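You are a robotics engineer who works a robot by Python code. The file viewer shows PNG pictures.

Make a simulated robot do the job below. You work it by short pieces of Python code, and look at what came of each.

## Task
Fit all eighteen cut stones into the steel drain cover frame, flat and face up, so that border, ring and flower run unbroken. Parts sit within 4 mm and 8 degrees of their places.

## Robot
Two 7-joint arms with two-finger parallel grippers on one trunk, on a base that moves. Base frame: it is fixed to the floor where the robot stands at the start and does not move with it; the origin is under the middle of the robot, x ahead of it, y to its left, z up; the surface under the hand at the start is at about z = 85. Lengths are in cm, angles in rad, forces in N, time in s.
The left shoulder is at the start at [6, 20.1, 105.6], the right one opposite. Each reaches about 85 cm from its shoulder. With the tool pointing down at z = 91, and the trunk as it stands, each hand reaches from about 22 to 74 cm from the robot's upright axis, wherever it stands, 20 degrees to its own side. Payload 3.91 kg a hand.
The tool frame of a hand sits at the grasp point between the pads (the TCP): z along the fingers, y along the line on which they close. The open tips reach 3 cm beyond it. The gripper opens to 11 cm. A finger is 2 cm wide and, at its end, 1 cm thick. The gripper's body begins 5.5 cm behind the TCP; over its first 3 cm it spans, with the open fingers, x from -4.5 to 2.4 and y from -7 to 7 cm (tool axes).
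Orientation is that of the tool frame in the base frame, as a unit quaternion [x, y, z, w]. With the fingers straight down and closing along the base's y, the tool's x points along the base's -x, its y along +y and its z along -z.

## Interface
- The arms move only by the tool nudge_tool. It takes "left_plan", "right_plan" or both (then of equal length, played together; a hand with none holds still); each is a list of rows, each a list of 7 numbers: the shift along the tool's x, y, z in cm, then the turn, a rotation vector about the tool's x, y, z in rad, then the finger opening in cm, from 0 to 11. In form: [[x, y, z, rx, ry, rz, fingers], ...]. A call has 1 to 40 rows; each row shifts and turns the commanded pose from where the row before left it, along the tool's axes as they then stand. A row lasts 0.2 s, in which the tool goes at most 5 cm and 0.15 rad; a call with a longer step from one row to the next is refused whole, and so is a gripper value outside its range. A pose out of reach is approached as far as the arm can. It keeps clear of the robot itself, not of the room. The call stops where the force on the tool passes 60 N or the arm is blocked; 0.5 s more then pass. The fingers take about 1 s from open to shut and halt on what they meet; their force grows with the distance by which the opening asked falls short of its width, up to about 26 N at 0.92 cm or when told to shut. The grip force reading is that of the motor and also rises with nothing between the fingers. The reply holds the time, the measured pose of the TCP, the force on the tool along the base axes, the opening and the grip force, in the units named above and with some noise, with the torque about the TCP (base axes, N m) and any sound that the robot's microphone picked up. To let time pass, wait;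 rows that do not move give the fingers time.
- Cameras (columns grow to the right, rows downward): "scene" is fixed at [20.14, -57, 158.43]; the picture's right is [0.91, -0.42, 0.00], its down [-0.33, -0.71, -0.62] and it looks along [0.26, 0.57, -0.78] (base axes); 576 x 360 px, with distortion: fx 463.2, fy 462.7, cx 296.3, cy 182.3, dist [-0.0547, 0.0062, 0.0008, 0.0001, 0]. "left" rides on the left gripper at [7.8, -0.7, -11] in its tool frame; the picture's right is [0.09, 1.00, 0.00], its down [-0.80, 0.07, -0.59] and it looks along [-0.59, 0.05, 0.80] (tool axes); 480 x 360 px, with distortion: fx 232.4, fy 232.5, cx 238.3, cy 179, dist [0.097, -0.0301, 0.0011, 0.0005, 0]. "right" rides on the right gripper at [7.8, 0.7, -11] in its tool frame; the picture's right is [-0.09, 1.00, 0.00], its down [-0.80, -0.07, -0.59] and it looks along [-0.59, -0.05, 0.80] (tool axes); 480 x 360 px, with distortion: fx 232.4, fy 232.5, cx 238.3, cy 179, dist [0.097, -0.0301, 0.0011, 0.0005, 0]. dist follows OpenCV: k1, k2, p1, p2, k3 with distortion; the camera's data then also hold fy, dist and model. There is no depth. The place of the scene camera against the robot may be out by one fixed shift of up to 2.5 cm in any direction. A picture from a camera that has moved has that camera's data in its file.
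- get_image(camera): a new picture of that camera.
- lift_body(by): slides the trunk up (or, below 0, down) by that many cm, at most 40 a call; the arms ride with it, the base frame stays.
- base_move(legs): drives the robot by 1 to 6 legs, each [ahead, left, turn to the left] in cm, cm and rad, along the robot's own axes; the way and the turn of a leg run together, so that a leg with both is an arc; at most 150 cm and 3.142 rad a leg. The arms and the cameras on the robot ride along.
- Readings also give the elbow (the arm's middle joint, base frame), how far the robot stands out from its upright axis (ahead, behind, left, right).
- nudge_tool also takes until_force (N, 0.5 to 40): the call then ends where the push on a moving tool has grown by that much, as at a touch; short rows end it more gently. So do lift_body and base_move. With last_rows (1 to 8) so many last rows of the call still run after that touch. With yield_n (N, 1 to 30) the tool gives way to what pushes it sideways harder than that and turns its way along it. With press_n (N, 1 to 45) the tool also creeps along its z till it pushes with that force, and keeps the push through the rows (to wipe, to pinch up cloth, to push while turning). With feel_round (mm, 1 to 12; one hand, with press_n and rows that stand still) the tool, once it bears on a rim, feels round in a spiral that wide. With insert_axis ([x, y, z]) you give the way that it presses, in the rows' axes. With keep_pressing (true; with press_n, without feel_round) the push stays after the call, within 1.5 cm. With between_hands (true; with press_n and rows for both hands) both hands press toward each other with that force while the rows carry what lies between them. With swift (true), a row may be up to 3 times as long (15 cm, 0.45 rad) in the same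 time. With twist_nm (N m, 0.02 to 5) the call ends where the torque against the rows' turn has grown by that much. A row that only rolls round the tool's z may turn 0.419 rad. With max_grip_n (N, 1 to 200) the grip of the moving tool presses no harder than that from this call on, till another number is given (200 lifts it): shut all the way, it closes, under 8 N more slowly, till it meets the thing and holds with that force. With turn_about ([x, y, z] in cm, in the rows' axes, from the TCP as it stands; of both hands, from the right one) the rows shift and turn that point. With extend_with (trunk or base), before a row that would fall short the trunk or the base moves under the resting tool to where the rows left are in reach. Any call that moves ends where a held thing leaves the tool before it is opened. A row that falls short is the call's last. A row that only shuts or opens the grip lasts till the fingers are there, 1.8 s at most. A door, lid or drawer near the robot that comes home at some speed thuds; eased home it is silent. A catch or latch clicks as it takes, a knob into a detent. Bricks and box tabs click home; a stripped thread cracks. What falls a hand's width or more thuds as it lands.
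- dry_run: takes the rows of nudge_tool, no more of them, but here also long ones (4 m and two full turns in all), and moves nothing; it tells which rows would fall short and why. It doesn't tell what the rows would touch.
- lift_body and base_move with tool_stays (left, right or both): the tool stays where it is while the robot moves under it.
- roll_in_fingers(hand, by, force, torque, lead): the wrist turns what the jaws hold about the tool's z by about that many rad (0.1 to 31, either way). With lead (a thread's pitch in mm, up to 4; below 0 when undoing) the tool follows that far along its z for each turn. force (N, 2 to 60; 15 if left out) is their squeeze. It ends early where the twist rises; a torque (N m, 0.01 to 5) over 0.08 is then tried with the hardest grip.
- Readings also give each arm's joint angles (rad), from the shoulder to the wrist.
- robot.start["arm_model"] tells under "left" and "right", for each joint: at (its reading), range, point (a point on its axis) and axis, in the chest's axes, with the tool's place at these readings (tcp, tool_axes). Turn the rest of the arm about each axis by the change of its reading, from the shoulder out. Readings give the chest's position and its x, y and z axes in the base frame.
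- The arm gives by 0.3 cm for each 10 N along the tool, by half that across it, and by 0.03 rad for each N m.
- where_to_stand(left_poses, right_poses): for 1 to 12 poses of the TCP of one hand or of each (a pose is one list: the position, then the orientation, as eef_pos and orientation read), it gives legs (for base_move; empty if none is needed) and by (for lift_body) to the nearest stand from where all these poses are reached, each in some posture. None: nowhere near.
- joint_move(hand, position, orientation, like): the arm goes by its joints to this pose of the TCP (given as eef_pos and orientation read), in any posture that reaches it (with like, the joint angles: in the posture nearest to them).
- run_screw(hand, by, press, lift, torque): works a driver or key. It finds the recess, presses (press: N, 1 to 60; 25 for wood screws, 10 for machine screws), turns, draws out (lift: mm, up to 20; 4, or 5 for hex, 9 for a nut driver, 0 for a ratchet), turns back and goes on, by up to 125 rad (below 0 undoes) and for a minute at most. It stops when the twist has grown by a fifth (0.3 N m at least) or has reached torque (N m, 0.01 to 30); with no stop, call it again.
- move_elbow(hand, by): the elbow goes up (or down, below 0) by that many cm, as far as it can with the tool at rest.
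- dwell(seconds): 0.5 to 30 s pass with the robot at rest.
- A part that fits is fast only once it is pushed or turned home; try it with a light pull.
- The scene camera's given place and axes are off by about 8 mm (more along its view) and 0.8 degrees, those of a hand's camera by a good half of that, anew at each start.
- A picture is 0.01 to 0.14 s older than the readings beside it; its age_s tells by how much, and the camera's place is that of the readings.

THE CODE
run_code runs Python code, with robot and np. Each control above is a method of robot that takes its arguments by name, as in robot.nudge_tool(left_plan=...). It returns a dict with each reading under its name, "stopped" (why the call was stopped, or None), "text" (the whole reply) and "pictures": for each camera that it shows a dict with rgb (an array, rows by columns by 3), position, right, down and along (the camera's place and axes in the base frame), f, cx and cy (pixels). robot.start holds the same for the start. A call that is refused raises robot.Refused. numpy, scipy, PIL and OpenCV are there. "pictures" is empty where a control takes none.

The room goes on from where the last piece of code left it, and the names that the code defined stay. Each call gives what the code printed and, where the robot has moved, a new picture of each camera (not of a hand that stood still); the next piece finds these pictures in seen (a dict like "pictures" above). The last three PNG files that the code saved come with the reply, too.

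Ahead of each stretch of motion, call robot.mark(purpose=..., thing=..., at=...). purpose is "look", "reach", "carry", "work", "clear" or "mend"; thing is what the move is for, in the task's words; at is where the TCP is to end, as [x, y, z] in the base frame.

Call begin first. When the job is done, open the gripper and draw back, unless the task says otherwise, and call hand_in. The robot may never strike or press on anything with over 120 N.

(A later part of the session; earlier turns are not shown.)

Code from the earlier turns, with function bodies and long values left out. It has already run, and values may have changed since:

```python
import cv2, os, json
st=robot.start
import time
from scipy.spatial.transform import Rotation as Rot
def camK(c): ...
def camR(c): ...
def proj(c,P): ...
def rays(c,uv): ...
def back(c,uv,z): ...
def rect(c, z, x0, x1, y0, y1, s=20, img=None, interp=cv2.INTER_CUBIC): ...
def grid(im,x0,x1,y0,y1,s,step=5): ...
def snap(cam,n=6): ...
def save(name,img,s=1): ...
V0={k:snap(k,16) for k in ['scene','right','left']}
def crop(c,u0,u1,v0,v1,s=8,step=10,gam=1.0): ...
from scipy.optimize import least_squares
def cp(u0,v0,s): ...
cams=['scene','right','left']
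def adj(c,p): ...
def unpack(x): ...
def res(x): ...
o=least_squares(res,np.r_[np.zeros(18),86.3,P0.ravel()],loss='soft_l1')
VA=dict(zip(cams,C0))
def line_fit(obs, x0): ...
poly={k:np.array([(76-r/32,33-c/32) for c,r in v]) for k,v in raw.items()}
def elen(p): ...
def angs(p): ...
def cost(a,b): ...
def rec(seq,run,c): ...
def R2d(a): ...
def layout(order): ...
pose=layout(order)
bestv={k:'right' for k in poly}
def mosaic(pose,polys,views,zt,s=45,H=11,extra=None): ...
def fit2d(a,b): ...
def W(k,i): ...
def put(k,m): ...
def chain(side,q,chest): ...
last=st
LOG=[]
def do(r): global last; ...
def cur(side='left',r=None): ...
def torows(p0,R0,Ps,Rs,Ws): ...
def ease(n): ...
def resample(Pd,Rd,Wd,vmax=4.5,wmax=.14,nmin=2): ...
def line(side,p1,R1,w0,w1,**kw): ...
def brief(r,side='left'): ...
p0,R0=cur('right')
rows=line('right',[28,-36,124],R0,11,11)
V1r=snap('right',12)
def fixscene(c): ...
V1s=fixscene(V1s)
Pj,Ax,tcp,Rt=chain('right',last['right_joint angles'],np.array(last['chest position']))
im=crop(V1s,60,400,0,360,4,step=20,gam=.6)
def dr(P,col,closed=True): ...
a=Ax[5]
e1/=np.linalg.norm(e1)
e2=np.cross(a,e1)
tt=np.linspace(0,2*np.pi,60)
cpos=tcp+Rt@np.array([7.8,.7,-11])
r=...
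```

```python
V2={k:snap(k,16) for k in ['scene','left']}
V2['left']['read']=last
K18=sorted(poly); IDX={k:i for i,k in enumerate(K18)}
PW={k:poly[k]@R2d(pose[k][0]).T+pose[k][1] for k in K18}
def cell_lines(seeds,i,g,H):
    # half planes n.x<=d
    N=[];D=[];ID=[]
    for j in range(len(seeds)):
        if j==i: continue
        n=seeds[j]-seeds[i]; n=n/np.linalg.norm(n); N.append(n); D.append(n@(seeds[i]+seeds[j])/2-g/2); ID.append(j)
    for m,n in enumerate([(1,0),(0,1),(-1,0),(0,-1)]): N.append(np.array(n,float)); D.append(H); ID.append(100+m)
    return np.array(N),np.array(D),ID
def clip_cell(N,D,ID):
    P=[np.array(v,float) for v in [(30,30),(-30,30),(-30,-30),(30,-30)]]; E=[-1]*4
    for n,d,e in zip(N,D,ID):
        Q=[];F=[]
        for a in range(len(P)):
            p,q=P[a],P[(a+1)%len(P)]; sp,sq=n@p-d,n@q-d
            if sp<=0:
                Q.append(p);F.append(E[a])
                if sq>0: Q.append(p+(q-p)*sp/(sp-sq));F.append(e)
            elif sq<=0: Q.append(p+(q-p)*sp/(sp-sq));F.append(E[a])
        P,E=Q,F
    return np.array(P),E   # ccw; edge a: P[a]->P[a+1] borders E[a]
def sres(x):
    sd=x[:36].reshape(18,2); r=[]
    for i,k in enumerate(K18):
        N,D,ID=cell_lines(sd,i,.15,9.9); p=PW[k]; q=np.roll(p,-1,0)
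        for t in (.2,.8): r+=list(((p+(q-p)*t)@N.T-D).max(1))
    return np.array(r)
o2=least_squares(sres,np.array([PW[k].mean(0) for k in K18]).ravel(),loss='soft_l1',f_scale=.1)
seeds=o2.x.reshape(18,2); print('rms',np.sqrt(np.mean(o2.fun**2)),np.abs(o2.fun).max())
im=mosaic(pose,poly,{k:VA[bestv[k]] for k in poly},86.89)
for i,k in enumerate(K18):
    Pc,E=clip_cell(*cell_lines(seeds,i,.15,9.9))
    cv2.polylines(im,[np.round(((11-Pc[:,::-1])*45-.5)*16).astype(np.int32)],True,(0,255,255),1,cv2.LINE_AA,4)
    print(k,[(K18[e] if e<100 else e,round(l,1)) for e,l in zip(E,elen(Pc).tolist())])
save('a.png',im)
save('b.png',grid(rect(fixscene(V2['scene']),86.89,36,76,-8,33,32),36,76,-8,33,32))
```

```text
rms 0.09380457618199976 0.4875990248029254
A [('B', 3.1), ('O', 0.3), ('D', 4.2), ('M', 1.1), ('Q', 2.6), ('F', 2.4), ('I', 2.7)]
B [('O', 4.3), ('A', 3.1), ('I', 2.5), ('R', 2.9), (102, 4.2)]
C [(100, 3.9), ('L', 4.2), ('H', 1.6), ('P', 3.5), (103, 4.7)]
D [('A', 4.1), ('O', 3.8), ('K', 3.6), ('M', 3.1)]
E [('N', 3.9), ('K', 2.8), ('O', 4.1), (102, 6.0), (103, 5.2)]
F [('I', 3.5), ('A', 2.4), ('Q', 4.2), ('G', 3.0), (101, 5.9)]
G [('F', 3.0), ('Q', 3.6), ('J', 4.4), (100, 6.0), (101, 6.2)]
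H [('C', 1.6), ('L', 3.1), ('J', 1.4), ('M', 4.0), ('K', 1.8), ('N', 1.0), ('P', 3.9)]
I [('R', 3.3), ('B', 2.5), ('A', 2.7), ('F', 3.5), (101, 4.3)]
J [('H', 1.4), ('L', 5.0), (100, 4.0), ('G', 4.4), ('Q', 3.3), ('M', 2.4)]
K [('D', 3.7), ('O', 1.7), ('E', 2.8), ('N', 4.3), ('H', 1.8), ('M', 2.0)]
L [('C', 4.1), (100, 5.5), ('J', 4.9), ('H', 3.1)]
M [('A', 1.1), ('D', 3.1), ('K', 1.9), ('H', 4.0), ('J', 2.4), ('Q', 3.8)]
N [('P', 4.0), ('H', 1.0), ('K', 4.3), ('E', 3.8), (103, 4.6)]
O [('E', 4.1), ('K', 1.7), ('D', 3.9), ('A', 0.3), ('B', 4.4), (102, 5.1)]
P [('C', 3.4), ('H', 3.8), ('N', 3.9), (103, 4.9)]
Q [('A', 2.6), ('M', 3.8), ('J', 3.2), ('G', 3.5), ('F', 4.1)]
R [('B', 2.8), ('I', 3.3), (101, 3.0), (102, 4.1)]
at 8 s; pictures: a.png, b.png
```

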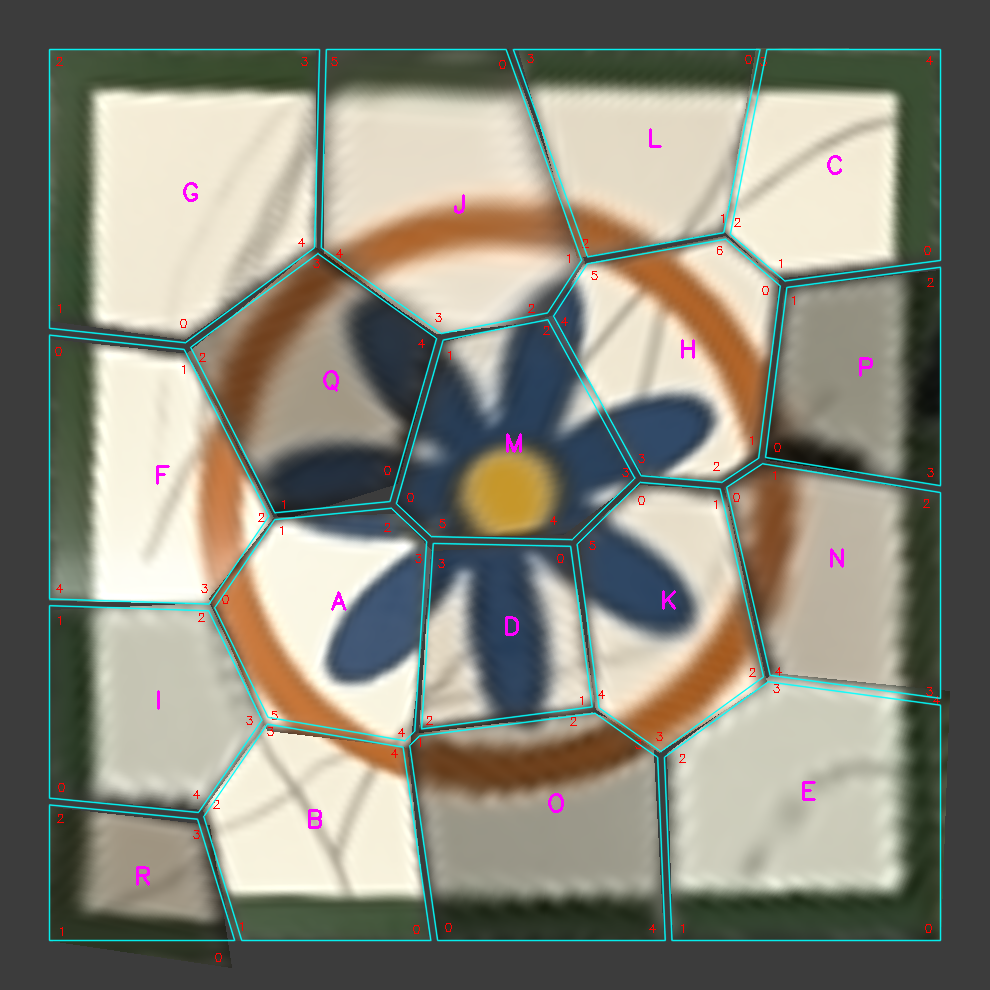

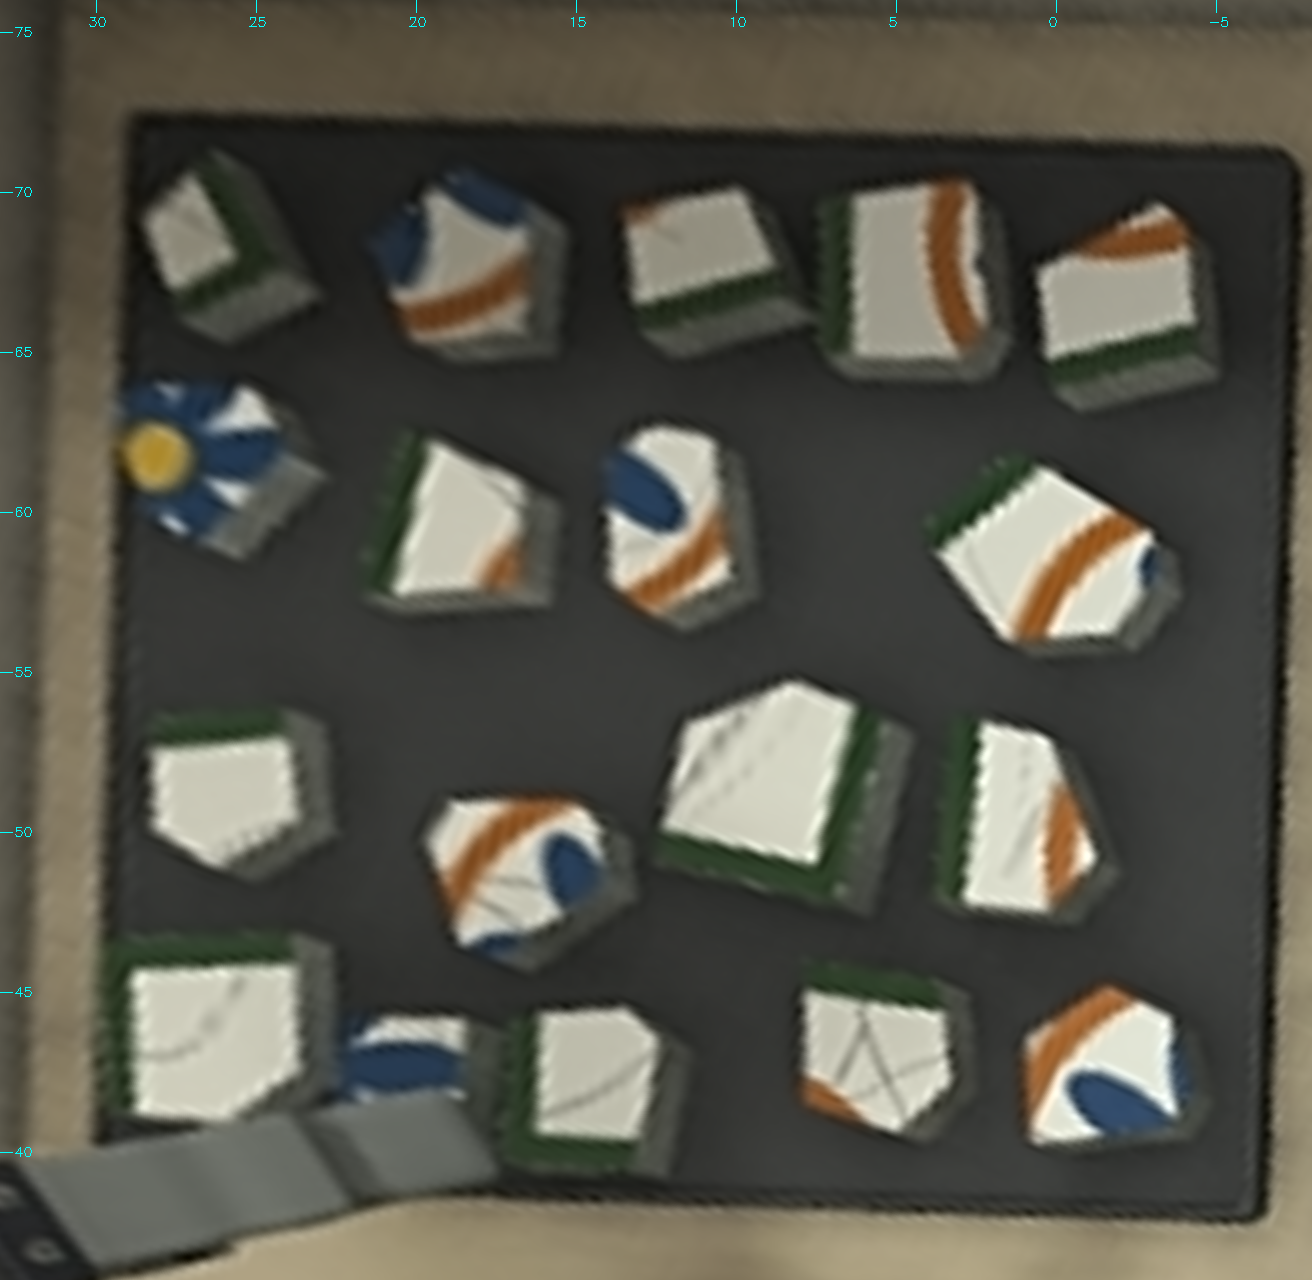

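```python
src = r'''
from scipy.ndimage import map_coordinates
def rv2(v): return cv2.Rodrigues(np.asarray(v,float))[0]
def Rz(a): c,s=np.cos(a),np.sin(a); return np.array([[c,-s,0],[s,c,0],[0,0,1.]])
NP=7
def pat_sd(p,pat):
    bw,r1,r2,ph,pc,pa,pb,ry=pat; r=np.linalg.norm(p,axis=1)
    out=[np.abs(p).max(1)-bw,r-r1,r-r2,r-ry]
    for j in range(NP):
        q=p@R2d(ph+j*2*np.pi/NP); u=(q[:,0]-pc)/pa; v=q[:,1]/pb; f=np.sqrt(u*u+v*v)+1e-9
        out.append((f-1)*f/np.sqrt((u/pa)**2+(v/pb)**2+1e-12))
    return np.array(out).T
def pclass(p,pat):   # 0 white 1 green 2 orange 3 blue 4 yellow
    s=pat_sd(p,pat); c=np.zeros(len(p),int)
    c[s[:,0]>0]=1; c[(s[:,1]>0)&(s[:,2]<0)]=2; c[(s[:,4:]<0).any(1)]=3; c[s[:,3]<0]=4
    return c
def cell(k,P=None):
    P=P or PR; N,D,ID=cell_lines(P['puz'][:36].reshape(18,2),IDX[k],P['puz'][36],P['puz'][37]); return clip_cell(N,D,ID)
def inside(p,poly_):
    e=np.roll(poly_,-1,0)-poly_; n=np.c_[e[:,1],-e[:,0]]; n/=np.linalg.norm(n,axis=1)[:,None]
    return (p@n.T-(n*poly_).sum(1)).max(1)
def sdist(z,k,p,kind):
    out=np.zeros(len(p)); sd=z[:36].reshape(18,2); i=IDX[k]
    m=kind<18
    if m.any():
        n=sd[kind[m]]-sd[i]; n/=np.linalg.norm(n,axis=1)[:,None]
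        out[m]=(n*(p[m]-(sd[kind[m]]+sd[i])/2)).sum(1)+z[36]/2
    m=(kind>=100)&(kind<104)
    if m.any(): out[m]=(np.array([(1,0),(0,1),(-1,0),(0,-1)])[kind[m]-100]*p[m]).sum(1)-z[37]
    m=kind>=200
    if m.any(): out[m]=pat_sd(p[m],z[38:46])[np.arange(m.sum()),kind[m]-200]
    return out
FEAT={(0,9):(.33,.34,.33),(0,1):(.35,.3,.35),(0,2):(0,.4,.6),(0,3):(.55,.45,0),(2,9):(1,0,-1),(3,9):(-1,0,1),(1,9):(-.5,1,-.5),(4,3):(.7,.3,0)}
def make_samples(k,step=.2):
    z=PR['puz']; pat=z[38:46]; Pc,E=cell(k); p=[];n=[];kind=[]
    for a,e in enumerate(E):
        u,v=Pc[a],Pc[(a+1)%len(Pc)]; L_=np.linalg.norm(v-u)
        if L_<.5: continue
        d=(v-u)/L_
        for s in np.linspace(.2,L_-.2,max(2,int(L_/step))): p.append(u+d*s);n.append((d[1],-d[0]));kind.append(e)
    bw,r1,r2,ph,pc,pa,pb,ry=pat
    for d in [(1,0),(0,1),(-1,0),(0,-1)]:
        for s in np.arange(-bw+.3,bw-.29,step): p.append(np.array(d)*bw+np.array([-d[1],d[0]])*s);n.append(d);kind.append(200)
    for j,r in ((1,r1),(2,r2),(3,ry)):
        for a in np.arange(0,2*np.pi,step/r): d=np.array([np.cos(a),np.sin(a)]);p.append(d*r);n.append(d);kind.append(200+j)
    for j in range(NP):
        R=R2d(ph+j*2*np.pi/NP)
        for a in np.arange(0,2*np.pi,step/1.6):
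            d=np.array([np.cos(a)/pa,np.sin(a)/pb]);p.append(R@np.array([pc+pa*np.cos(a),pb*np.sin(a)]));n.append(R@d/np.linalg.norm(d));kind.append(204+j)
    p=np.array(p);n=np.array(n,float);kind=np.array(kind)
    def cl(q): c=pclass(q,pat); c[inside(q,Pc)>0]=9; return c
    ci=cl(p-.02*n); co=cl(p+.02*n)
    # free distance to the next edge on either side / along
    free=np.full(len(p),2.0); t=np.c_[-n[:,1],n[:,0]]
    for d in np.arange(.8,.04,-.05):
        bad=(cl(p-d*n)!=ci)|(cl(p+d*n)!=co)
        for sg in (-1,1): bad|=(cl(p-.6*d*n+sg*.45*d*t)!=ci)|(cl(p+.6*d*n+sg*.45*d*t)!=co)
        free[bad]=d
    w=np.zeros((len(p),3)); ok=np.zeros(len(p),bool); wh=np.zeros(len(p)); cls=np.zeros(len(p),int)
    for (a,b),f in FEAT.items():
        m=(ci==a)&(co==b); w[m]=f; ok|=m; wh[m]=1 if a==0 else 0; cls[m]=10*a+b
        m=(ci==b)&(co==a)&(ci!=9); w[m]=-np.array(f); ok|=m; wh[m]=-1 if a==0 else 0; cls[m]=10*a+b
    ok&=free>.1
    S=dict(p=p[ok],n=n[ok],kind=kind[ok],w=w[ok],wh=wh[ok],free=free[ok],cls=cls[ok],z0=z.copy())
    s0=sdist(z,k,S['p'],S['kind']); J=np.zeros((len(s0),46))
    for j in range(46):
        zz=z.copy(); zz[j]+=1e-4; J[:,j]=(sdist(zz,k,S['p'],S['kind'])-s0)/1e-4
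    S['J']=J; S['poly']=Pc
    return S
def tool_of(v,P):
    d=P.get(('v',v['name']),np.zeros(6)); return v['pt']+d[:3],rv2(d[3:])@v['Rt']
def cam_of(v,P=None):
    P=P or PR; pt,Rt=tool_of(v,P); he=P['he_'+v['cam']]
    C=pt+Rt@(v['mp']+he[:3]); Rc=Rt@rv2(he[3:])@v['mR']
    return C,Rc
def camd(v,P=None):
    C,Rc=cam_of(v,P); d=dict(v['c']); d['position']=C; d['right'],d['down'],d['along']=Rc.T; return d
RDOWN=np.diag([-1.,1,-1])
def inst_pose(key,v,P):
    a=P[key]
    if key[0]=='m': return np.array([a[0],a[1],P['zm'][0]]),Rz(a[2])
    if key[0]=='f': return np.array([a[0],a[1],P['zf'][0]]),Rz(a[2])
    if key[0]=='F': return np.array([a[0],a[1],P['zr'][0]]),Rz(a[2])
    if key[0]=='h':
        pt,Rt=tool_of(v,P); return pt+Rt@np.array([a[0],a[1],a[3]]),Rt@rv2([a[4],a[5],0])@RDOWN@Rz(a[2])
def Tsc(key,v,P):
    C,Rc=cam_of(v,P); t,R=inst_pose(key,v,P); return np.c_[Rc.T@R,Rc.T@(t-C)]
def pcam(c,X):
    x=X[:,0]/X[:,2]; y=X[:,1]/X[:,2]; k1,k2,p1,p2,k3=c['dist']; r2=x*x+y*y
    rad=1+k1*r2+k2*r2*r2
    uv=np.stack([c['f']*(x*rad+2*p1*x*y+p2*(r2+2*x*x))+c['cx'],c['fy']*(y*rad+p1*(r2+2*y*y)+2*p2*x*y)+c['cy']],-1)
    uv[(X[:,2]<=0)|(r2>2.2)]=-1e3
    return uv
def hom(p,z=0): return np.c_[p,np.full(len(p),z),np.ones(len(p))]
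def finger_mask(v,pad=.12):
    m=np.zeros(v['c']['rgb'].shape[:2],np.uint8)
    if v['cam']=='scene': return m
    d=camd(v); pt,Rt=tool_of(v,PR); h=v['w']/2
    for sg in (-1,1):
        for z0,z1,th in ((3+pad,0,1.0),(.3,-5,1.75)):
            B=np.array([(x,sg*y,z) for x in (-1-pad,1+pad) for y in (h-pad,h+th+pad) for z in np.linspace(z0,z1,4)])
            u=proj(d,pt+B@Rt.T); cv2.fillConvexPoly(m,cv2.convexHull(np.round(u).astype(np.int32)),1)
    a,b=(206,222) if v['cam']=='left' else (222,204)
    cv2.fillPoly(m,[np.array([(0,a-6),(480,b),(480,360),(0,360)])],1)
    return m
def mkview(name,c,cam,r=None,insts=(),mask=None):
    v=dict(name=name,c=c,cam=cam,insts=list(insts),obs={})
    if cam=='scene': v.update(pt=np.zeros(3),Rt=np.eye(3),mp=np.array(V0['scene']['position']),mR=camR(V0['scene']).T)
    else:
        mp,mR=MOUNT[cam]; Rt=camR(c).T@mR.T
        v.update(pt=np.array(c['position'])-Rt@mp,Rt=Rt,mp=mp,mR=mR,w=r[cam+'_width'])
        PR[('v',name)]=np.zeros(6); PRI[('v',name)]=(np.zeros(6),np.array([.06]*3+[.002]*3))
    v['xmask']=mask; VIEWS[name]=v
    return v
def measure(v,key,search=2.0,mask=None):
    k=key[1]; S=SMP[k]; c=v['c']; T=Tsc(key,v,PR)
    p=S['p']-S['n']*(S['J']@(PR['puz']-S['z0']))[:,None]-CEN[k]; t=np.c_[-S['n'][:,1],S['n'][:,0]]
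    uv=pcam(c,hom(p)@T.T); ut=pcam(c,hom(p+.01*t)@T.T)-uv; un=pcam(c,hom(p+.01*S['n'])@T.T)-uv
    lt=np.linalg.norm(ut,axis=1)+1e-9; m=np.c_[ut[:,1],-ut[:,0]]/lt[:,None]; sc=(m*un).sum(1)/.01; m*=np.sign(sc)[:,None]; sc=np.abs(sc)
    Hh,Ww=c['rgb'].shape[:2]
    ok=(uv[:,0]>5)&(uv[:,0]<Ww-6)&(uv[:,1]>5)&(uv[:,1]<Hh-6)&(S['free']*sc>2.2)
    if mask is not None:
        for d in (-2.5,0,2.5):
            q=np.round(uv+m*d).astype(int); ok&=mask[np.clip(q[:,1],0,Hh-1),np.clip(q[:,0],0,Ww-1)]==0
    i=np.where(ok)[0]
    if len(i)<4: v['obs'].pop(key,None); return 0
    if 'spl' not in v:
        from scipy.ndimage import spline_filter
        v['spl']=[spline_filter(c['rgb'][...,j].astype(np.float32),3,output=np.float32) for j in range(3)]
    off=np.arange(-search-2,search+2.01,.25); f=0
    for dt in (-.5,.5):
        q=uv[i,None]+m[i,None]*off[None,:,None]+dt*(ut[i]/lt[i,None])[:,None]
        f=f+.5*sum(map_coordinates(v['spl'][j],[q[...,1],q[...,0]],order=3,prefilter=False,mode='nearest')*S['w'][i,j,None] for j in range(3))
    g=-(f[:,2:]-f[:,:-2])/.5; o_=off[1:-1]
    gs=np.where(np.abs(o_)<=search,g*np.exp(-.5*(o_/(1.5*search))**2),-1e9); j=gs.argmax(1); e=o_[j]; pk=g[np.arange(len(j)),j]
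    for _ in range(4):
        wgt=np.maximum(g-.25*pk[:,None],0)*np.clip((1.6-np.abs(o_[None]-e[:,None]))/.5,0,1); e=(wgt*o_).sum(1)/(wgt.sum(1)+1e-9)
    cls=S['cls'][i]; weak=(cls==19)|(cls==39)|(cls==29)
    good=(pk>np.where(cls==19,3.5,np.where(weak,7,14)))&(np.abs(e)<search)
    sig=np.where(cls==19,.7,np.where(weak,.5,.2))*np.sqrt(np.maximum(1,2.0/(lt[i]/.01*.2)))
    i=i[good]
    if len(i)<4: v['obs'].pop(key,None); return 0
    v['obs'][key]=dict(p=S['p'][i]-CEN[k],n=S['n'][i],J=S['J'][i],z0=S['z0'],m=m[i],uv=uv[i]+m[i]*e[good,None],sig=sig[good],wh=S['wh'][i],cls=S['cls'][i],kind=S['kind'][i])
    return len(i)
def measure_view(v,search=2.0,keys=None):
    mask=finger_mask(v)
    if v['xmask'] is not None: mask|=v['xmask']
    held=[k for k in v['insts'] if k[0]=='h']; m2=mask.copy()
    for key in held:
        T=Tsc(key,v,PR); pl=SMP[key[1]]['poly']-CEN[key[1]]
        u=pcam(v['c'],np.r_[hom(pl),hom(pl,-1.5)]@T.T); hm=np.zeros_like(mask); cv2.fillConvexPoly(hm,cv2.convexHull(np.round(u).astype(np.int32)),1); m2|=cv2.dilate(hm,np.ones((3,3),np.uint8))
    return {key:measure(v,key,search,mask if key[0]=='h' else m2) for key in (keys or v['insts']) if key[0]!='F'}
def opts(ob,P,key):
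    if key[0]=='F': return np.c_[ob['p']+ob['n']*(ob['J']@P['fdim'])[:,None],ob['Jz']@P['fdim'],np.ones(len(ob['p']))]
    return hom(ob['p']-ob['n']*(ob['J']@(P['puz']-ob['z0']))[:,None])
def resid(v,key,P=None):
    P=P or PR; ob=v['obs'][key]; X=opts(ob,P,key)@Tsc(key,v,P).T
    return ((pcam(v['c'],X)-ob['uv'])*ob['m']).sum(1)+P['b_'+v['cam']][0]*ob['wh']
def solve(views,active,iters=3,cov=False):
    ix={};n=0
    for a in active: ix[a]=np.arange(n,n+len(PR[a])); n+=len(PR[a])
    for it in range(iters):
        A=np.zeros((n,n));b=np.zeros(n)
        for v in views:
            for key,ob in v['obs'].items():
                dep=[a for a in (key,{'m':'zm','f':'zf','F':'zr','h':None}[key[0]],'he_'+v['cam'],('v',v['name'])) if a in ix]
                T=Tsc(key,v,PR); ph=opts(ob,PR,key); X=ph@T.T; uv=pcam(v['c'],X)
                r=((uv-ob['uv'])*ob['m']).sum(1)+PR['b_'+v['cam']][0]*ob['wh']
                G=np.stack([((pcam(v['c'],X+1e-3*e)-uv)*ob['m']).sum(1)/1e-3 for e in np.eye(3)],1)
                cols=[];idx=[]
                for a in dep:
                    for j in range(len(PR[a])):
                        PR[a][j]+=1e-5; dT=(Tsc(key,v,PR)-T)/1e-5; PR[a][j]-=1e-5
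                        cols.append(((ph@dT.T)*G).sum(1)); idx.append(ix[a][j])
                gn=((ob['n']@T[:,:2].T)*G).sum(1)
                if key[0]=='F':
                    if 'fdim' in ix: cols+=list((gn[:,None]*ob['J']+(G@T[:,2])[:,None]*ob['Jz']).T); idx+=list(ix['fdim'])
                elif 'puz' in ix: cols+=list((-gn[:,None]*ob['J']).T); idx+=list(ix['puz'])
                if 'b_'+v['cam'] in ix: cols.append(ob['wh']); idx.append(ix['b_'+v['cam']][0])
                if not cols: continue
                J=np.array(cols).T; w=v.get('wt',1.)/ob['sig']**2/(1+(r/ob['sig']/2)**2)
                A[np.ix_(idx,idx)]+=(J*w[:,None]).T@J; b[idx]-=J.T@(w*r)
        for a in active:
            mu,sg=PRI[a] if a in PRI else (PR[a],np.full(len(PR[a]),3.))
            A[ix[a],ix[a]]+=1/sg**2; b[ix[a]]-=(PR[a]-mu)/sg**2
        dx=np.linalg.solve(A,b)
        for a in active: PR[a]=PR[a]+dx[ix[a]]
    if cov:
        s=np.sqrt(np.diag(np.linalg.inv(A))); return {a:s[ix[a]] for a in active}
def stats(v):
    if not v['obs']: return 'none'
    r=np.concatenate([resid(v,k) for k in v['obs']]); return '%s n=%d med=%.2f rms=%.2f'%(v['name'],len(r),np.median(np.abs(r)),np.sqrt(np.mean(r**2)))
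def overlay(v,box=None,s=3,gam=.8,dots=True,extra=()):
    c=v['c']; u0,u1,v0,v1=box or (0,c['rgb'].shape[1],0,c['rgb'].shape[0] if v['cam']=='scene' else 230); im=crop(c,u0,u1,v0,v1,s,20,gam)
    f=lambda u:np.round(((u-[u0,v0]+.5)*s-.5)*16).astype(np.int32)
    def pl(P3,T,col):
        P3=np.concatenate([P3[a]+(P3[(a+1)%len(P3)]-P3[a])*np.linspace(0,1,12,endpoint=False)[:,None] for a in range(len(P3))])
        u=pcam(c,P3@T.T)
        if (u>-900).all(): cv2.polylines(im,[f(u)],True,col,1,cv2.LINE_AA,4)
    for key in list(v['insts'])+list(extra):
        T=Tsc(key,v,PR)
        if key[0]=='F':
            sq=np.array([(1,1),(-1,1),(-1,-1),(1,-1.)]); fd=PR['fdim']
            pl(hom(sq*fd[0]),T,(0,255,255)); pl(hom(sq*fd[1]),T,(0,255,255)); pl(hom(sq*fd[0],-fd[2]),T,(255,255,0))
        else: pl(hom(SMP[key[1]]['poly']-CEN[key[1]]),T,(0,255,255))
        if dots and key in v['obs']:
            for u,r in zip(v['obs'][key]['uv'],resid(v,key)): cv2.circle(im,tuple(f(u).tolist()),20,(255,0,0) if abs(r)>.6 else (255,0,255),-1,cv2.LINE_AA,4)
    return im
'''
open('fitlib.py','w').write(src); exec(src)
MOUNT={}
for cam,pairs in (('left',[(V0['left'],st),(V2['left'],last)]),('right',[(V0['right'],st),(V1r,LOG[0])])):
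    mp=[];mR=[]
    for c,r_ in pairs:
        p,R=cur(cam,r_); mp.append(R.T@(c['position']-p)); mR.append(R.T@camR(c).T)
    print(cam,mp); MOUNT[cam]=(np.mean(mp,0),Rot.from_matrix(mR).mean().as_matrix()); print(MOUNT[cam][1])
PR={};PRI={};VIEWS={}
PR['puz']=np.r_[seeds.ravel(),.15,9.9,8.92,5.7,6.7,np.radians(-17.5),2.95,2.2,.87,1.1]
PRI['puz']=(PR['puz'].copy(),np.r_[np.full(36,.5),.3,.3,.3,.3,.3,.2,.5,.5,.3,.3])
PR['zm']=np.array([86.89]);PR['zf']=np.array([86.7]);PR['zr']=np.array([86.5])
for cam in cams:
    PR['he_'+cam]=np.zeros(6); PR['b_'+cam]=np.zeros(1); PRI['b_'+cam]=(np.zeros(1),np.array([.3]))
    PRI['he_'+cam]=(np.zeros(6),np.array([1.5]*3+[.012]*3) if cam=='scene' else np.array([.3]*3+[.006]*3))
CEN={}
for k in K18:
    Pc,E=cell(k); x,y=Pc.T; x2,y2=np.roll(Pc,-1,0).T; cr=x*y2-x2*y; CEN[k]=np.array([((x+x2)*cr).sum(),((y+y2)*cr).sum()])/(3*cr.sum())
    th,t=pose[k]; PR[('m',k)]=np.r_[R2d(-th)@(CEN[k]-t),-th]
SMP={k:make_samples(k) for k in K18}
M_=lambda s:[('m',k) for k in s]
def pmask(shape,polys):
    m=np.zeros(shape,np.uint8)
    for p in polys: cv2.fillPoly(m,[np.array(p,np.int32)],1)
    return m
mkview('s0',V0['scene'],'scene',insts=M_('DEC'))
mkview('s2',V2['scene'],'scene',insts=M_([k for k in K18 if k!='D']),mask=pmask((360,576),[[(195,85),(222,97),(242,120),(235,128),(195,105)]]))
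mkview('r0',V0['right'],'right',st,M_(K18)); mkview('r1',V1r,'right',LOG[0],M_(K18))
mkview('l0',V0['left'],'left',st,M_(K18)); mkview('l2',V2['left'],'left',last,M_(K18))
# start from the earlier adjustment
for nm,cam in (('s0','scene'),('r0','right'),('l0','left')):
    v=VIEWS[nm]; PR['he_'+cam]=np.r_[v['Rt'].T@(VA[cam]['position']-V0[cam]['position']),Rot.from_matrix(v['Rt'].T@camR(VA[cam]).T@v['mR'].T).as_rotvec()]
t0=time.time()
for srch in (3,3,2,1.5,1.5):
    for v in VIEWS.values(): measure_view(v,srch)
    sg=solve(list(VIEWS.values()),['puz','zm']+M_(K18)+['he_'+c for c in cams]+['b_'+c for c in cams]+[('v',n) for n,v in VIEWS.items() if v['cam']!='scene'],3,True)
    SMP={k:make_samples(k) for k in K18}
    print([stats(v) for v in VIEWS.values()])
print(time.time()-t0, PR['puz'][36:],sg['puz'][36:],PR['zm'],sg['zm'])
for k in PR:
    if isinstance(k,str) and k[:2] in('he','b_') or k[0]=='v': print(k,PR[k])
save('a.png',overlay(VIEWS['s2'],(200,430,50,220),7)); save('b.png',overlay(VIEWS['l2'],(200,480,10,220),6))
```

```text
left [array([  7.721,  -0.603, -11.065]), array([  7.656,  -0.579, -10.845])]
[[ 0.087 -0.8   -0.593]
 [ 0.996  0.07   0.052]
 [-0.    -0.595  0.804]]
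right [array([  7.878,   0.66 , -11.226]), array([  7.817,   0.528, -11.025])]
[[-0.091 -0.802 -0.59 ]
 [ 0.996 -0.073 -0.054]
 [ 0.    -0.592  0.806]]
['s0 n=310 med=0.06 rms=0.11', 's2 n=1586 med=0.07 rms=0.15', 'r0 n=1178 med=0.07 rms=0.19', 'r1 n=613 med=0.08 rms=0.16', 'l0 n=1521 med=0.09 rms=0.22', 'l2 n=1430 med=0.07 rms=0.23']
['s0 n=307 med=0.05 rms=0.09', 's2 n=1558 med=0.07 rms=0.13', 'r0 n=1183 med=0.07 rms=0.22', 'r1 n=601 med=0.07 rms=0.15', 'l0 n=1511 med=0.08 rms=0.20', 'l2 n=1458 med=0.07 rms=0.20']
['s0 n=307 med=0.05 rms=0.10', 's2 n=1572 med=0.06 rms=0.13', 'r0 n=1168 med=0.07 rms=0.15', 'r1 n=600 med=0.07 rms=0.14', 'l0 n=1518 med=0.08 rms=0.19', 'l2 n=1451 med=0.07 rms=0.18']
['s0 n=310 med=0.05 rms=0.10', 's2 n=1573 med=0.06 rms=0.13', 'r0 n=1171 med=0.07 rms=0.15', 'r1 n=603 med=0.07 rms=0.14', 'l0 n=1516 med=0.08 rms=0.18', 'l2 n=1452 med=0.07 rms=0.17']
['s0 n=310 med=0.05 rms=0.10', 's2 n=1574 med=0.06 rms=0.13', 'r0 n=1170 med=0.07 rms=0.15', 'r1 n=603 med=0.07 rms=0.14', 'l0 n=1519 med=0.08 rms=0.19', 'l2 n=1453 med=0.07 rms=0.17']
12.798150777816772 [ 0.14   9.917  8.926  5.601  6.61  -0.301  3.077  2.122  0.904  1.021] [0.01  0.03  0.027 0.018 0.021 0.002 0.015 0.016 0.005 0.022] [86.886] [0.233]
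he_scene [ 0.69   2.193  0.145  0.007 -0.005 -0.012]
b_scene [0.015]
he_right [-0.267 -0.043  0.033 -0.004  0.003 -0.004]
b_right [0.071]
he_left [ 0.262 -0.034 -0.147  0.    -0.002 -0.001]
b_left [0.096]
('v', 'r0') [ 0.018 -0.03  -0.012 -0.001 -0.001  0.001]
('v', 'r1') [-0.007  0.028  0.011  0.001  0.001 -0.001]
('v', 'l0') [-0.015  0.03  -0.048 -0.001 -0.     0.   ]
('v', 'l2') [ 0.003 -0.032  0.049  0.001 -0.    -0.   ]
at 8 s; pictures: a.png, b.png
```

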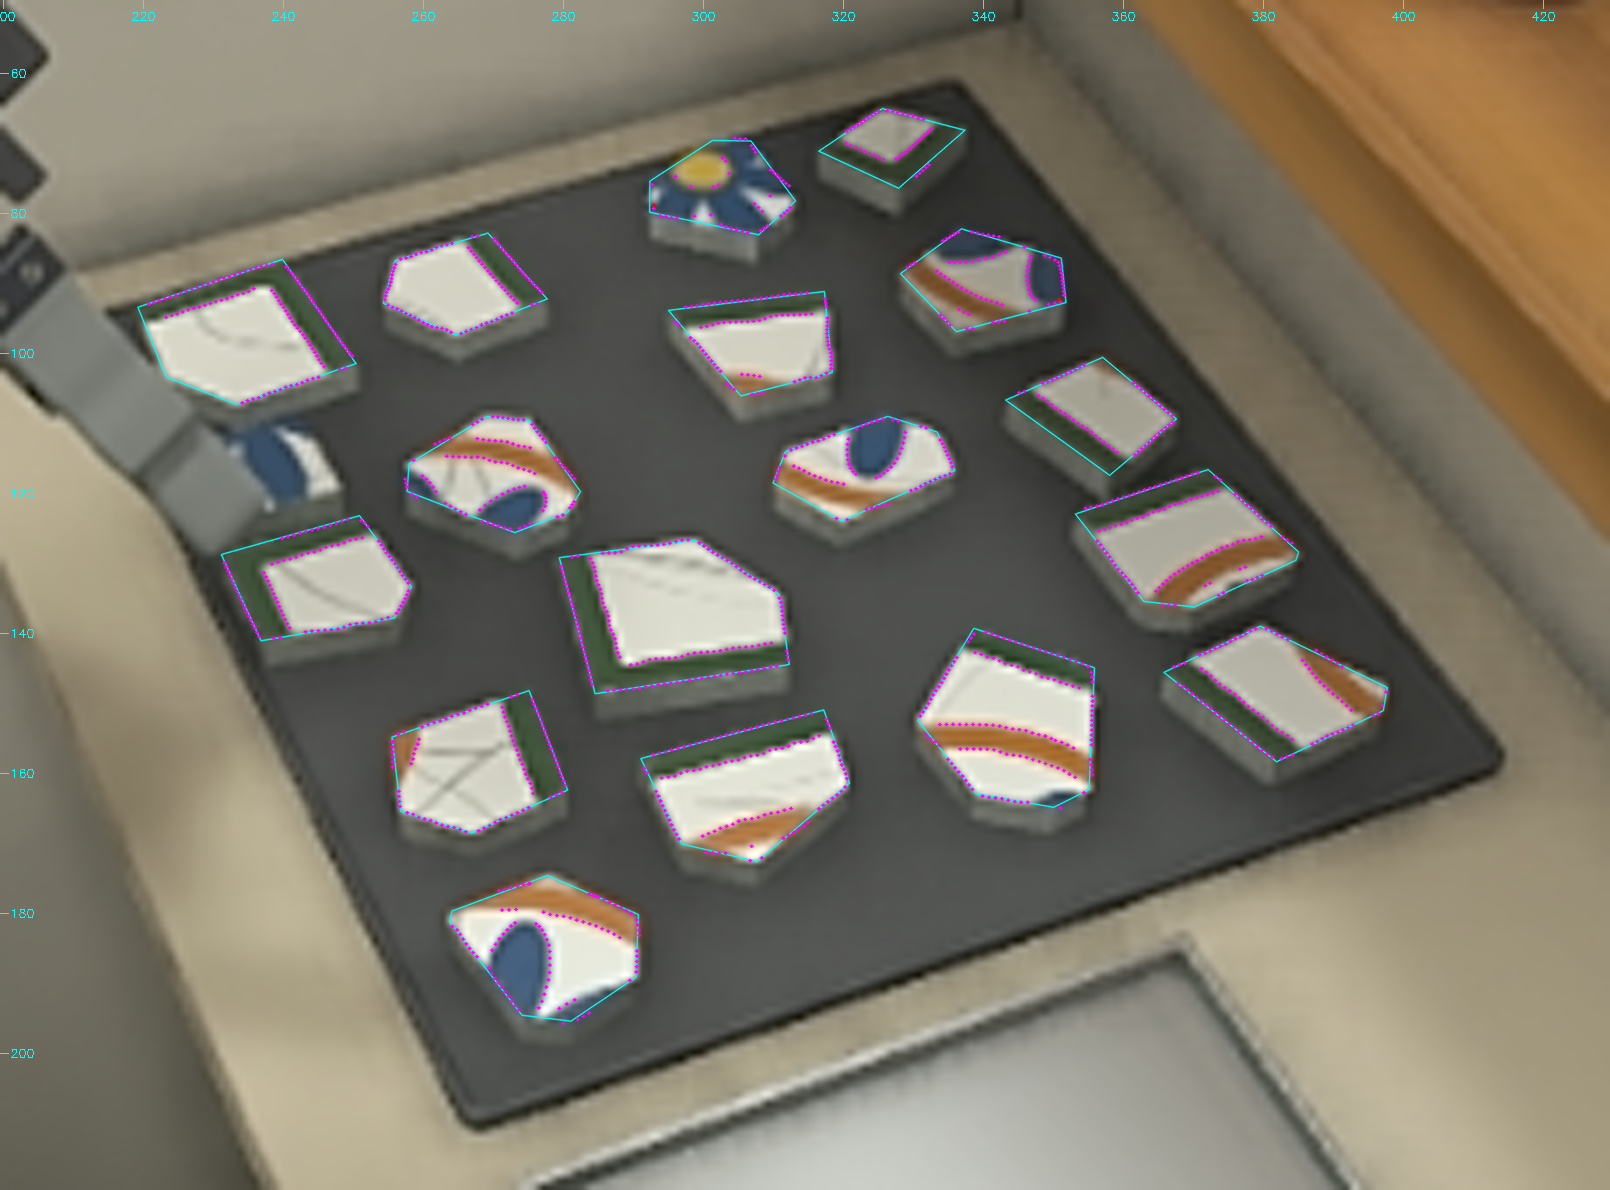

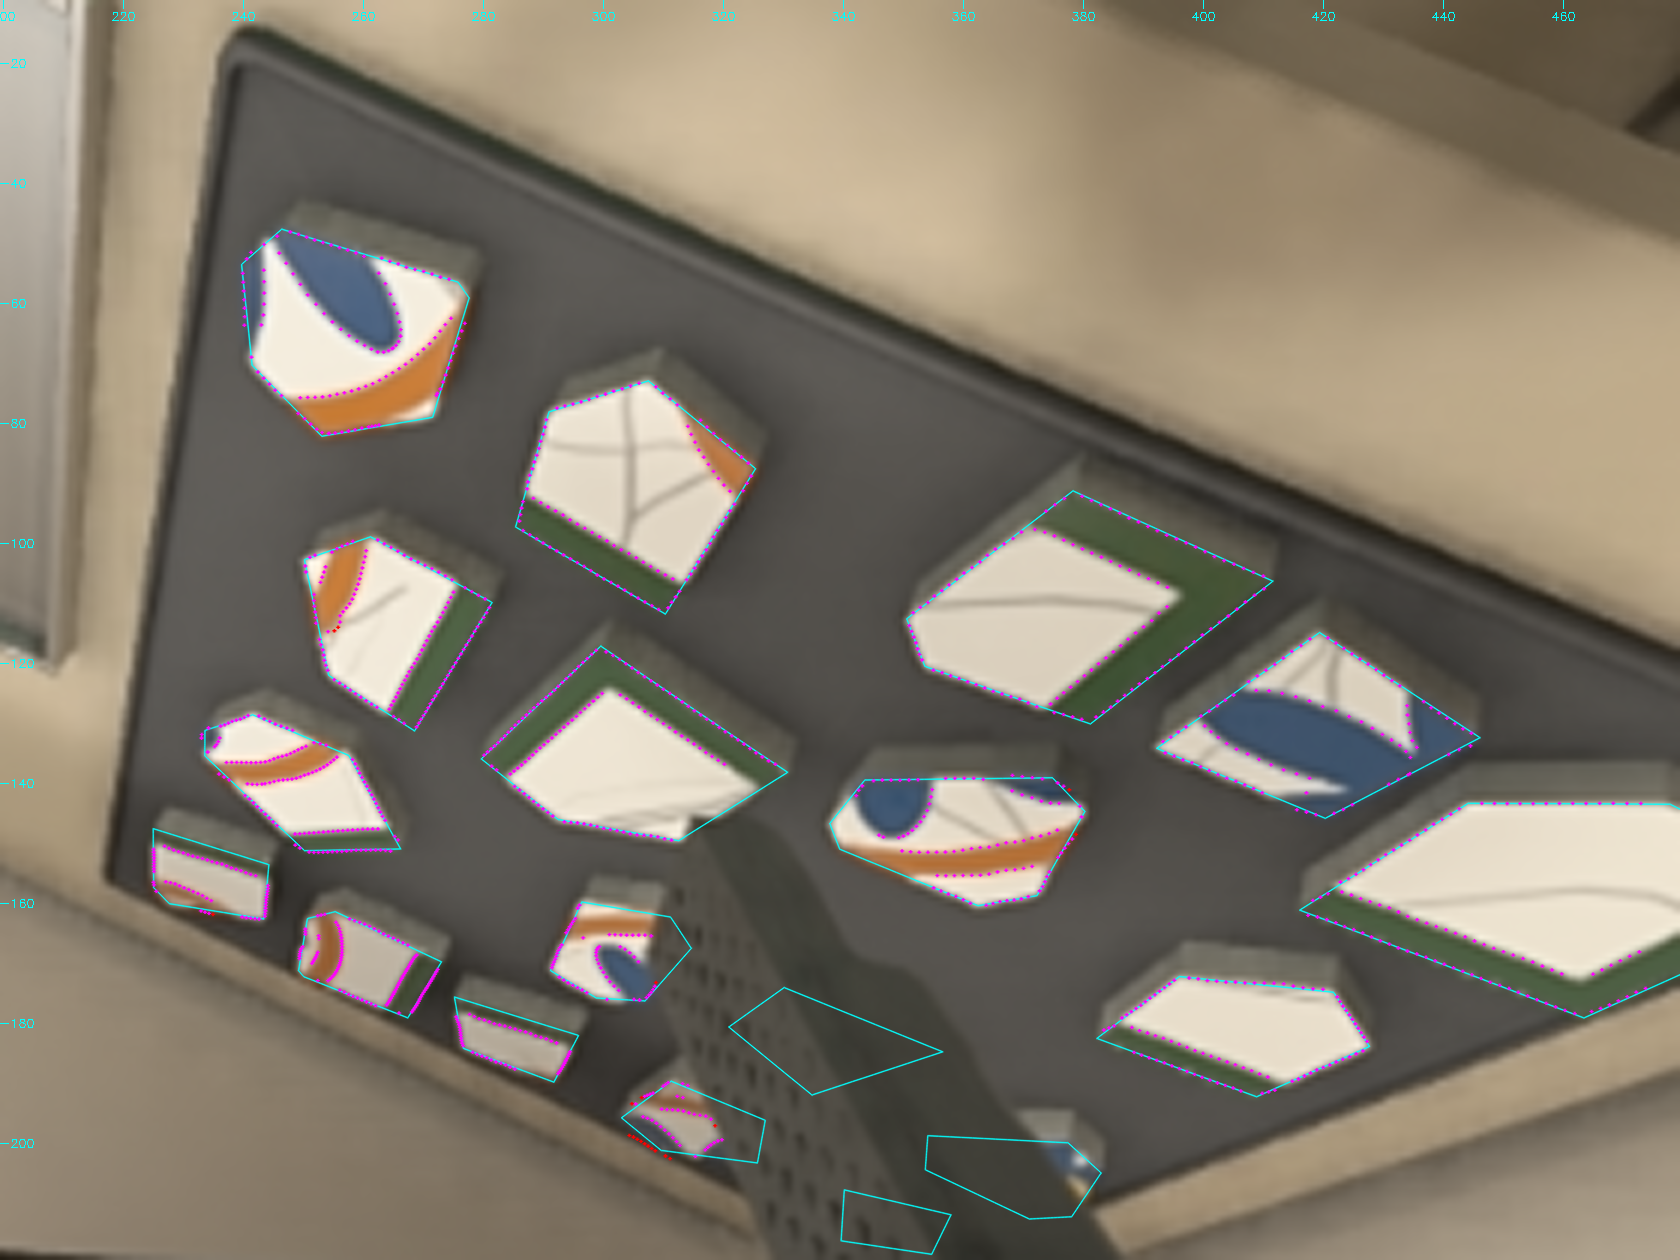

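```python
MOUNT['left']=(np.array([7.77,-.68,-11.0]),MOUNT['left'][1])
for nm in ('l0','l2'):
    v=VIEWS[nm]; v['mp']=MOUNT['left'][0]; v['pt']=np.array(v['c']['position'])-v['Rt']@v['mp']
# side-face profile against depth below the top
def side_profile(v,keys):
    C,_=cam_of(v); ds=np.arange(0,2.2,.05); acc=[]
    for key in keys:
        T=Tsc(key,v,PR); pl=SMP[key[1]]['poly']-CEN[key[1]]; t,R=inst_pose(key,v,PR)
        for a in range(len(pl)):
            u,w=pl[a],pl[(a+1)%len(pl)]; L_=np.linalg.norm(w-u); n=R@np.r_[(w-u)[1],-(w-u)[0],0]/L_; d=C-t; d[2]=0
            if L_<2.5 or n@d/np.linalg.norm(d)<.8: continue
            q=u+(w-u)*np.linspace(.25,.75,12)[:,None]
            pr=[]
            for z in ds:
                uv=pcam(v['c'],hom(q,-z)@T.T); pr.append(np.mean(map_coordinates(v['c']['rgb'][...,1]-.7*v['c']['rgb'][...,2],[uv[:,1],uv[:,0]],order=3)))
            g=-np.gradient(pr); g[:14]=0; j=g.argmax(); acc.append((key[1],round(float((ds*np.maximum(g-.5*g[j],0)).sum()/np.maximum(g-.5*g[j],0).sum()),2)))
    return acc
print(side_profile(VIEWS['l2'],M_('ABCFGHDI'))); print(side_profile(VIEWS['s2'],M_('BCFGHIEJKL')))
def grips(k):
    pl=SMP[k]['poly']-CEN[k]; out=[]
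    for a in range(len(pl)):
        u,w=pl[a],pl[(a+1)%len(pl)]; L_=np.linalg.norm(w-u)
        if L_<1.7: continue
        d=(w-u)/L_; n=np.array([d[1],-d[0]]); U=pl@d; Vv=pl@n; best=None
        for s in np.arange(-2,2.01,.05):
            lo,hi=max(U[a],s-1),min(U[(a+1)%len(pl)],s+1)
            if hi-lo<1.4: continue
            Q,_=clip_cell(np.array([d,-d]+[np.array([e[1],-e[0]])/np.linalg.norm(e) for e in np.roll(pl,-1,0)-pl]),np.array([s+1,1-s]+[np.array([e[1],-e[0]])@p/np.linalg.norm(e) for e,p in zip(np.roll(pl,-1,0)-pl,pl)]),list(range(len(pl)+2)))
            j=(Q@n).argmin(); us=Q[j]@d; wd=Vv[a]-Q[j]@n
            if abs(abs(us-s)-1)<1e-6:
                nb=[Q[(j+1)%len(Q)],Q[j-1]]; e=max(nb,key=lambda q:abs(q@d-us))-Q[j]; al=np.degrees(np.arctan2(e@n,abs(e@d)))
                if abs(e@d)<1.5 or hi-lo<1.95: continue
                sc=1-al/14-.35*abs(us*min(1,al/6)+s*(1-min(1,al/6)))-.2*abs(s); ty='par%.0f'%al
            else:
                mg=min(us-lo,hi-us); sc=min(mg,.75)/.75-.35*abs(us)-.1*abs(s); ty='vtx m%.2f u%.1f'%(mg,us)
            if best is None or sc>best['sc']: best=dict(k=k,edge=a,sc=sc,ty=ty,s=s,w=wd,n=n,c=d*s+n*(Vv[a]-wd/2))
        if best and best['sc']>.15: out.append(best)
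    return sorted(out,key=lambda g:-g['sc'])
GR={k:grips(k) for k in K18}
for k in K18:
    print(k,PR[('m',k)][:2],round(np.degrees(PR[('m',k)][2])),[(g['edge'],round(g['sc'],2),g['ty'],'s%.1f w%.1f'%(g['s'],g['w'])) for g in GR[k]])
```

```text
[('A', 1.14), ('B', 1.12), ('C', 1.43), ('F', 1.1), ('G', 1.1), ('H', 1.13), ('I', 1.14)]
[('B', 1.11), ('C', 1.11), ('G', 1.17), ('H', 1.11), ('I', 1.11), ('E', 1.14), ('K', 1.14), ('K', 1.12), ('L', 1.15)]
A [42.431 -1.319] -80 [(2, np.float64(0.79), 'vtx m0.78 u0.5', 's0.3 w4.7'), (0, np.float64(0.73), 'vtx m0.76 u0.6', 's0.4 w5.1'), (6, np.float64(0.72), 'vtx m0.79 u-0.7', 's-0.4 w4.7'), (5, np.float64(0.29), 'vtx m0.40 u0.7', 's0.1 w5.4')]
B [43.311  5.714] -188 [(2, np.float64(0.82), 'vtx m0.67 u0.2', 's0.0 w5.8'), (4, np.float64(0.41), 'vtx m0.65 u-1.1', 's-0.7 w4.9'), (0, np.float64(0.4), 'vtx m0.70 u1.2', 's1.0 w4.5'), (3, np.float64(0.33), 'par6', 's0.8 w4.4')]
C [41.901 15.096] 177 [(0, np.float64(0.29), 'par7', 's-1.0 w4.9'), (3, np.float64(0.28), 'par7', 's1.0 w4.9'), (4, np.float64(0.17), 'par9', 's1.0 w4.5'), (1, np.float64(0.17), 'par9', 's-1.0 w4.5')]
D [42.139 20.435] 81 [(3, np.float64(0.69), 'par3', 's-0.5 w3.8'), (1, np.float64(0.69), 'par3', 's0.5 w3.8'), (0, np.float64(0.2), 'vtx m0.59 u1.4', 's1.0 w3.9')]
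E [43.865 26.995] -177 [(4, np.float64(0.98), 'par0', 's0.0 w6.1'), (2, np.float64(0.98), 'par0', 's0.0 w6.1'), (3, np.float64(0.67), 'vtx m0.77 u-0.8', 's-0.5 w5.8'), (0, np.float64(0.25), 'par8', 's-1.0 w5.7')]
F [50.001  1.63 ] -6 [(4, np.float64(0.74), 'vtx m0.77 u0.6', 's0.4 w4.9'), (2, np.float64(0.38), 'vtx m0.67 u-1.2', 's-0.9 w5.2'), (0, np.float64(0.22), 'par7', 's0.5 w5.7'), (3, np.float64(0.19), 'vtx m0.71 u1.7', 's1.5 w5.8')]
G [51.206  8.941] 166 [(3, np.float64(0.93), 'vtx m0.81 u-0.2', 's0.0 w6.4'), (2, np.float64(0.87), 'par1', 's-0.2 w5.9'), (4, np.float64(0.87), 'par1', 's0.2 w5.9'), (1, np.float64(0.78), 'vtx m0.77 u-0.5', 's-0.3 w7.0'), (0, np.float64(0.3), 'par7', 's-1.0 w6.4')]
H [48.877 17.017] 97 [(3, np.float64(0.83), 'vtx m0.77 u-0.4', 's-0.2 w4.8'), (1, np.float64(0.83), 'vtx m0.77 u-0.4', 's-0.2 w5.2'), (6, np.float64(0.74), 'vtx m0.78 u0.6', 's0.4 w4.9')]
I [51.425 26.515] -84 [(4, np.float64(0.93), 'vtx m0.79 u0.2', 's0.0 w4.8'), (2, np.float64(0.78), 'vtx m0.75 u-0.5', 's-0.3 w5.0'), (1, np.float64(0.73), 'vtx m0.76 u0.6', 's0.4 w5.5'), (3, np.float64(0.34), 'par6', 's1.0 w4.3'), (0, np.float64(0.34), 'par6', 's-0.9 w4.3')]
J [58.627  0.452] 40 [(2, np.float64(0.98), 'vtx m0.95 u0.1', 's0.0 w6.3'), (1, np.float64(0.87), 'vtx m0.75 u-0.3', 's-0.1 w5.2'), (4, np.float64(0.57), 'vtx m0.66 u-0.8', 's-0.4 w5.9')]
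K [59.49  12.418] -8 [(0, np.float64(0.96), 'vtx m0.88 u-0.1', 's0.0 w5.8'), (1, np.float64(0.59), 'vtx m0.61 u-0.5', 's-0.3 w5.2'), (2, np.float64(0.39), 'par6', 's-0.9 w3.5'), (5, np.float64(0.39), 'par6', 's1.0 w3.5')]
L [59.594 19.287] 75 [(2, np.float64(0.52), 'vtx m0.77 u-1.1', 's-0.9 w5.1'), (1, np.float64(0.38), 'vtx m0.77 u1.4', 's1.2 w4.7'), (0, np.float64(0.34), 'vtx m0.79 u1.5', 's1.3 w5.3')]
M [61.581 27.105] -72 [(5, np.float64(0.93), 'vtx m0.80 u-0.2', 's0.0 w4.9'), (3, np.float64(0.89), 'vtx m0.76 u0.3', 's0.1 w4.9'), (2, np.float64(0.61), 'vtx m0.65 u0.6', 's0.3 w5.1'), (1, np.float64(0.31), 'vtx m0.48 u0.8', 's0.4 w4.8')]
N [66.398 -1.701] 284 [(0, np.float64(0.9), 'par1', 's-0.1 w4.7'), (3, np.float64(0.9), 'par1', 's0.2 w4.7'), (2, np.float64(0.34), 'vtx m0.79 u-1.5', 's-1.3 w4.7')]
O [67.308  5.054] -90 [(5, np.float64(0.42), 'vtx m0.75 u1.3', 's1.1 w5.2'), (2, np.float64(0.37), 'par6', 's1.0 w5.0'), (4, np.float64(0.35), 'vtx m0.75 u-1.5', 's-1.2 w5.5'), (0, np.float64(0.22), 'par8', 's-1.0 w5.3')]
P [67.608 11.519] 286 [(1, np.float64(0.42), 'par5', 's-0.9 w3.8'), (3, np.float64(0.42), 'par5', 's0.9 w3.8'), (2, np.float64(0.36), 'vtx m0.71 u1.4', 's1.1 w4.7'), (0, np.float64(0.16), 'vtx m0.59 u-1.5', 's-1.1 w4.7')]
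Q [67.884 18.766] 149 [(1, np.float64(0.98), 'vtx m0.95 u0.1', 's0.0 w5.1'), (4, np.float64(0.93), 'vtx m0.81 u0.2', 's0.0 w4.9'), (0, np.float64(0.92), 'vtx m0.77 u0.2', 's0.0 w5.6'), (3, np.float64(0.9), 'vtx m0.77 u0.3', 's0.1 w5.2'), (2, np.float64(0.52), 'vtx m0.62 u-0.8', 's-0.4 w5.1')]
R [68.329 26.533] 117 [(0, np.float64(0.61), 'vtx m0.80 u-0.9', 's-0.7 w4.0'), (3, np.float64(0.35), 'par6', 's1.0 w3.2'), (1, np.float64(0.26), 'par6', 's-0.4 w3.3')]
at 8 s; pictures: none, as the robot has not moved
```

```python
def gsolve(views=None,extra=(),iters=3):
    views=views or list(VIEWS.values())
    ks=sorted({k for v in views for k in v['obs']})
    act=['puz','zm']+ks+['he_'+c for c in cams]+['b_'+c for c in cams]+[('v',v['name']) for v in views if v['cam']!='scene']+list(extra)
    if any(k[0]=='f' for k in ks): act.append('zf')
    if any(k[0]=='F' for k in ks): act+=['zr','fdim']
    return solve(views,act,iters,True)
sg=gsolve()
c2=camd(VIEWS['s2']); cl2=camd(VIEWS['l2'])
for z in (85.0,85.3):
    print(z,'left',back(c2,[S_ for S_ in (cp(200,50,7)(90,272),cp(200,50,7)(560,150),cp(200,50,7)(1020,22))],z),'far',back(c2,[cp(200,50,7)(1200,200),cp(200,50,7)(1600,640)],z))
PR[('F','F')]=np.array([48.5,-19.0,-.019]); PR['fdim']=np.array([10.08,10.45,.9])
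for n in ('s2','r0','l2'): pass
save('a.png',overlay(VIEWS['s2'],(260,440,170,330),8,extra=[('F','F')],dots=False))
save('b.png',overlay(VIEWS['r0'],(145,305,20,170),8,extra=[('F','F')],dots=False))
save('c.png',overlay(VIEWS['l2'],(70,240,0,140),8,extra=[('F','F')],dots=False))
```

```text
85.0 left [[40.733 34.6   85.   ]
 [58.443 33.771 85.   ]
 [77.481 33.489 85.   ]] far [[78.064 21.357 85.   ]
 [78.064 -2.935 85.   ]]
85.3 left [[40.652 34.236 85.3  ]
 [58.29  33.41  85.3  ]
 [77.25  33.129 85.3  ]] far [[77.831 21.047 85.3  ]
 [77.83  -3.147 85.3  ]]
at 8 s; pictures: a.png, b.png, c.png
```

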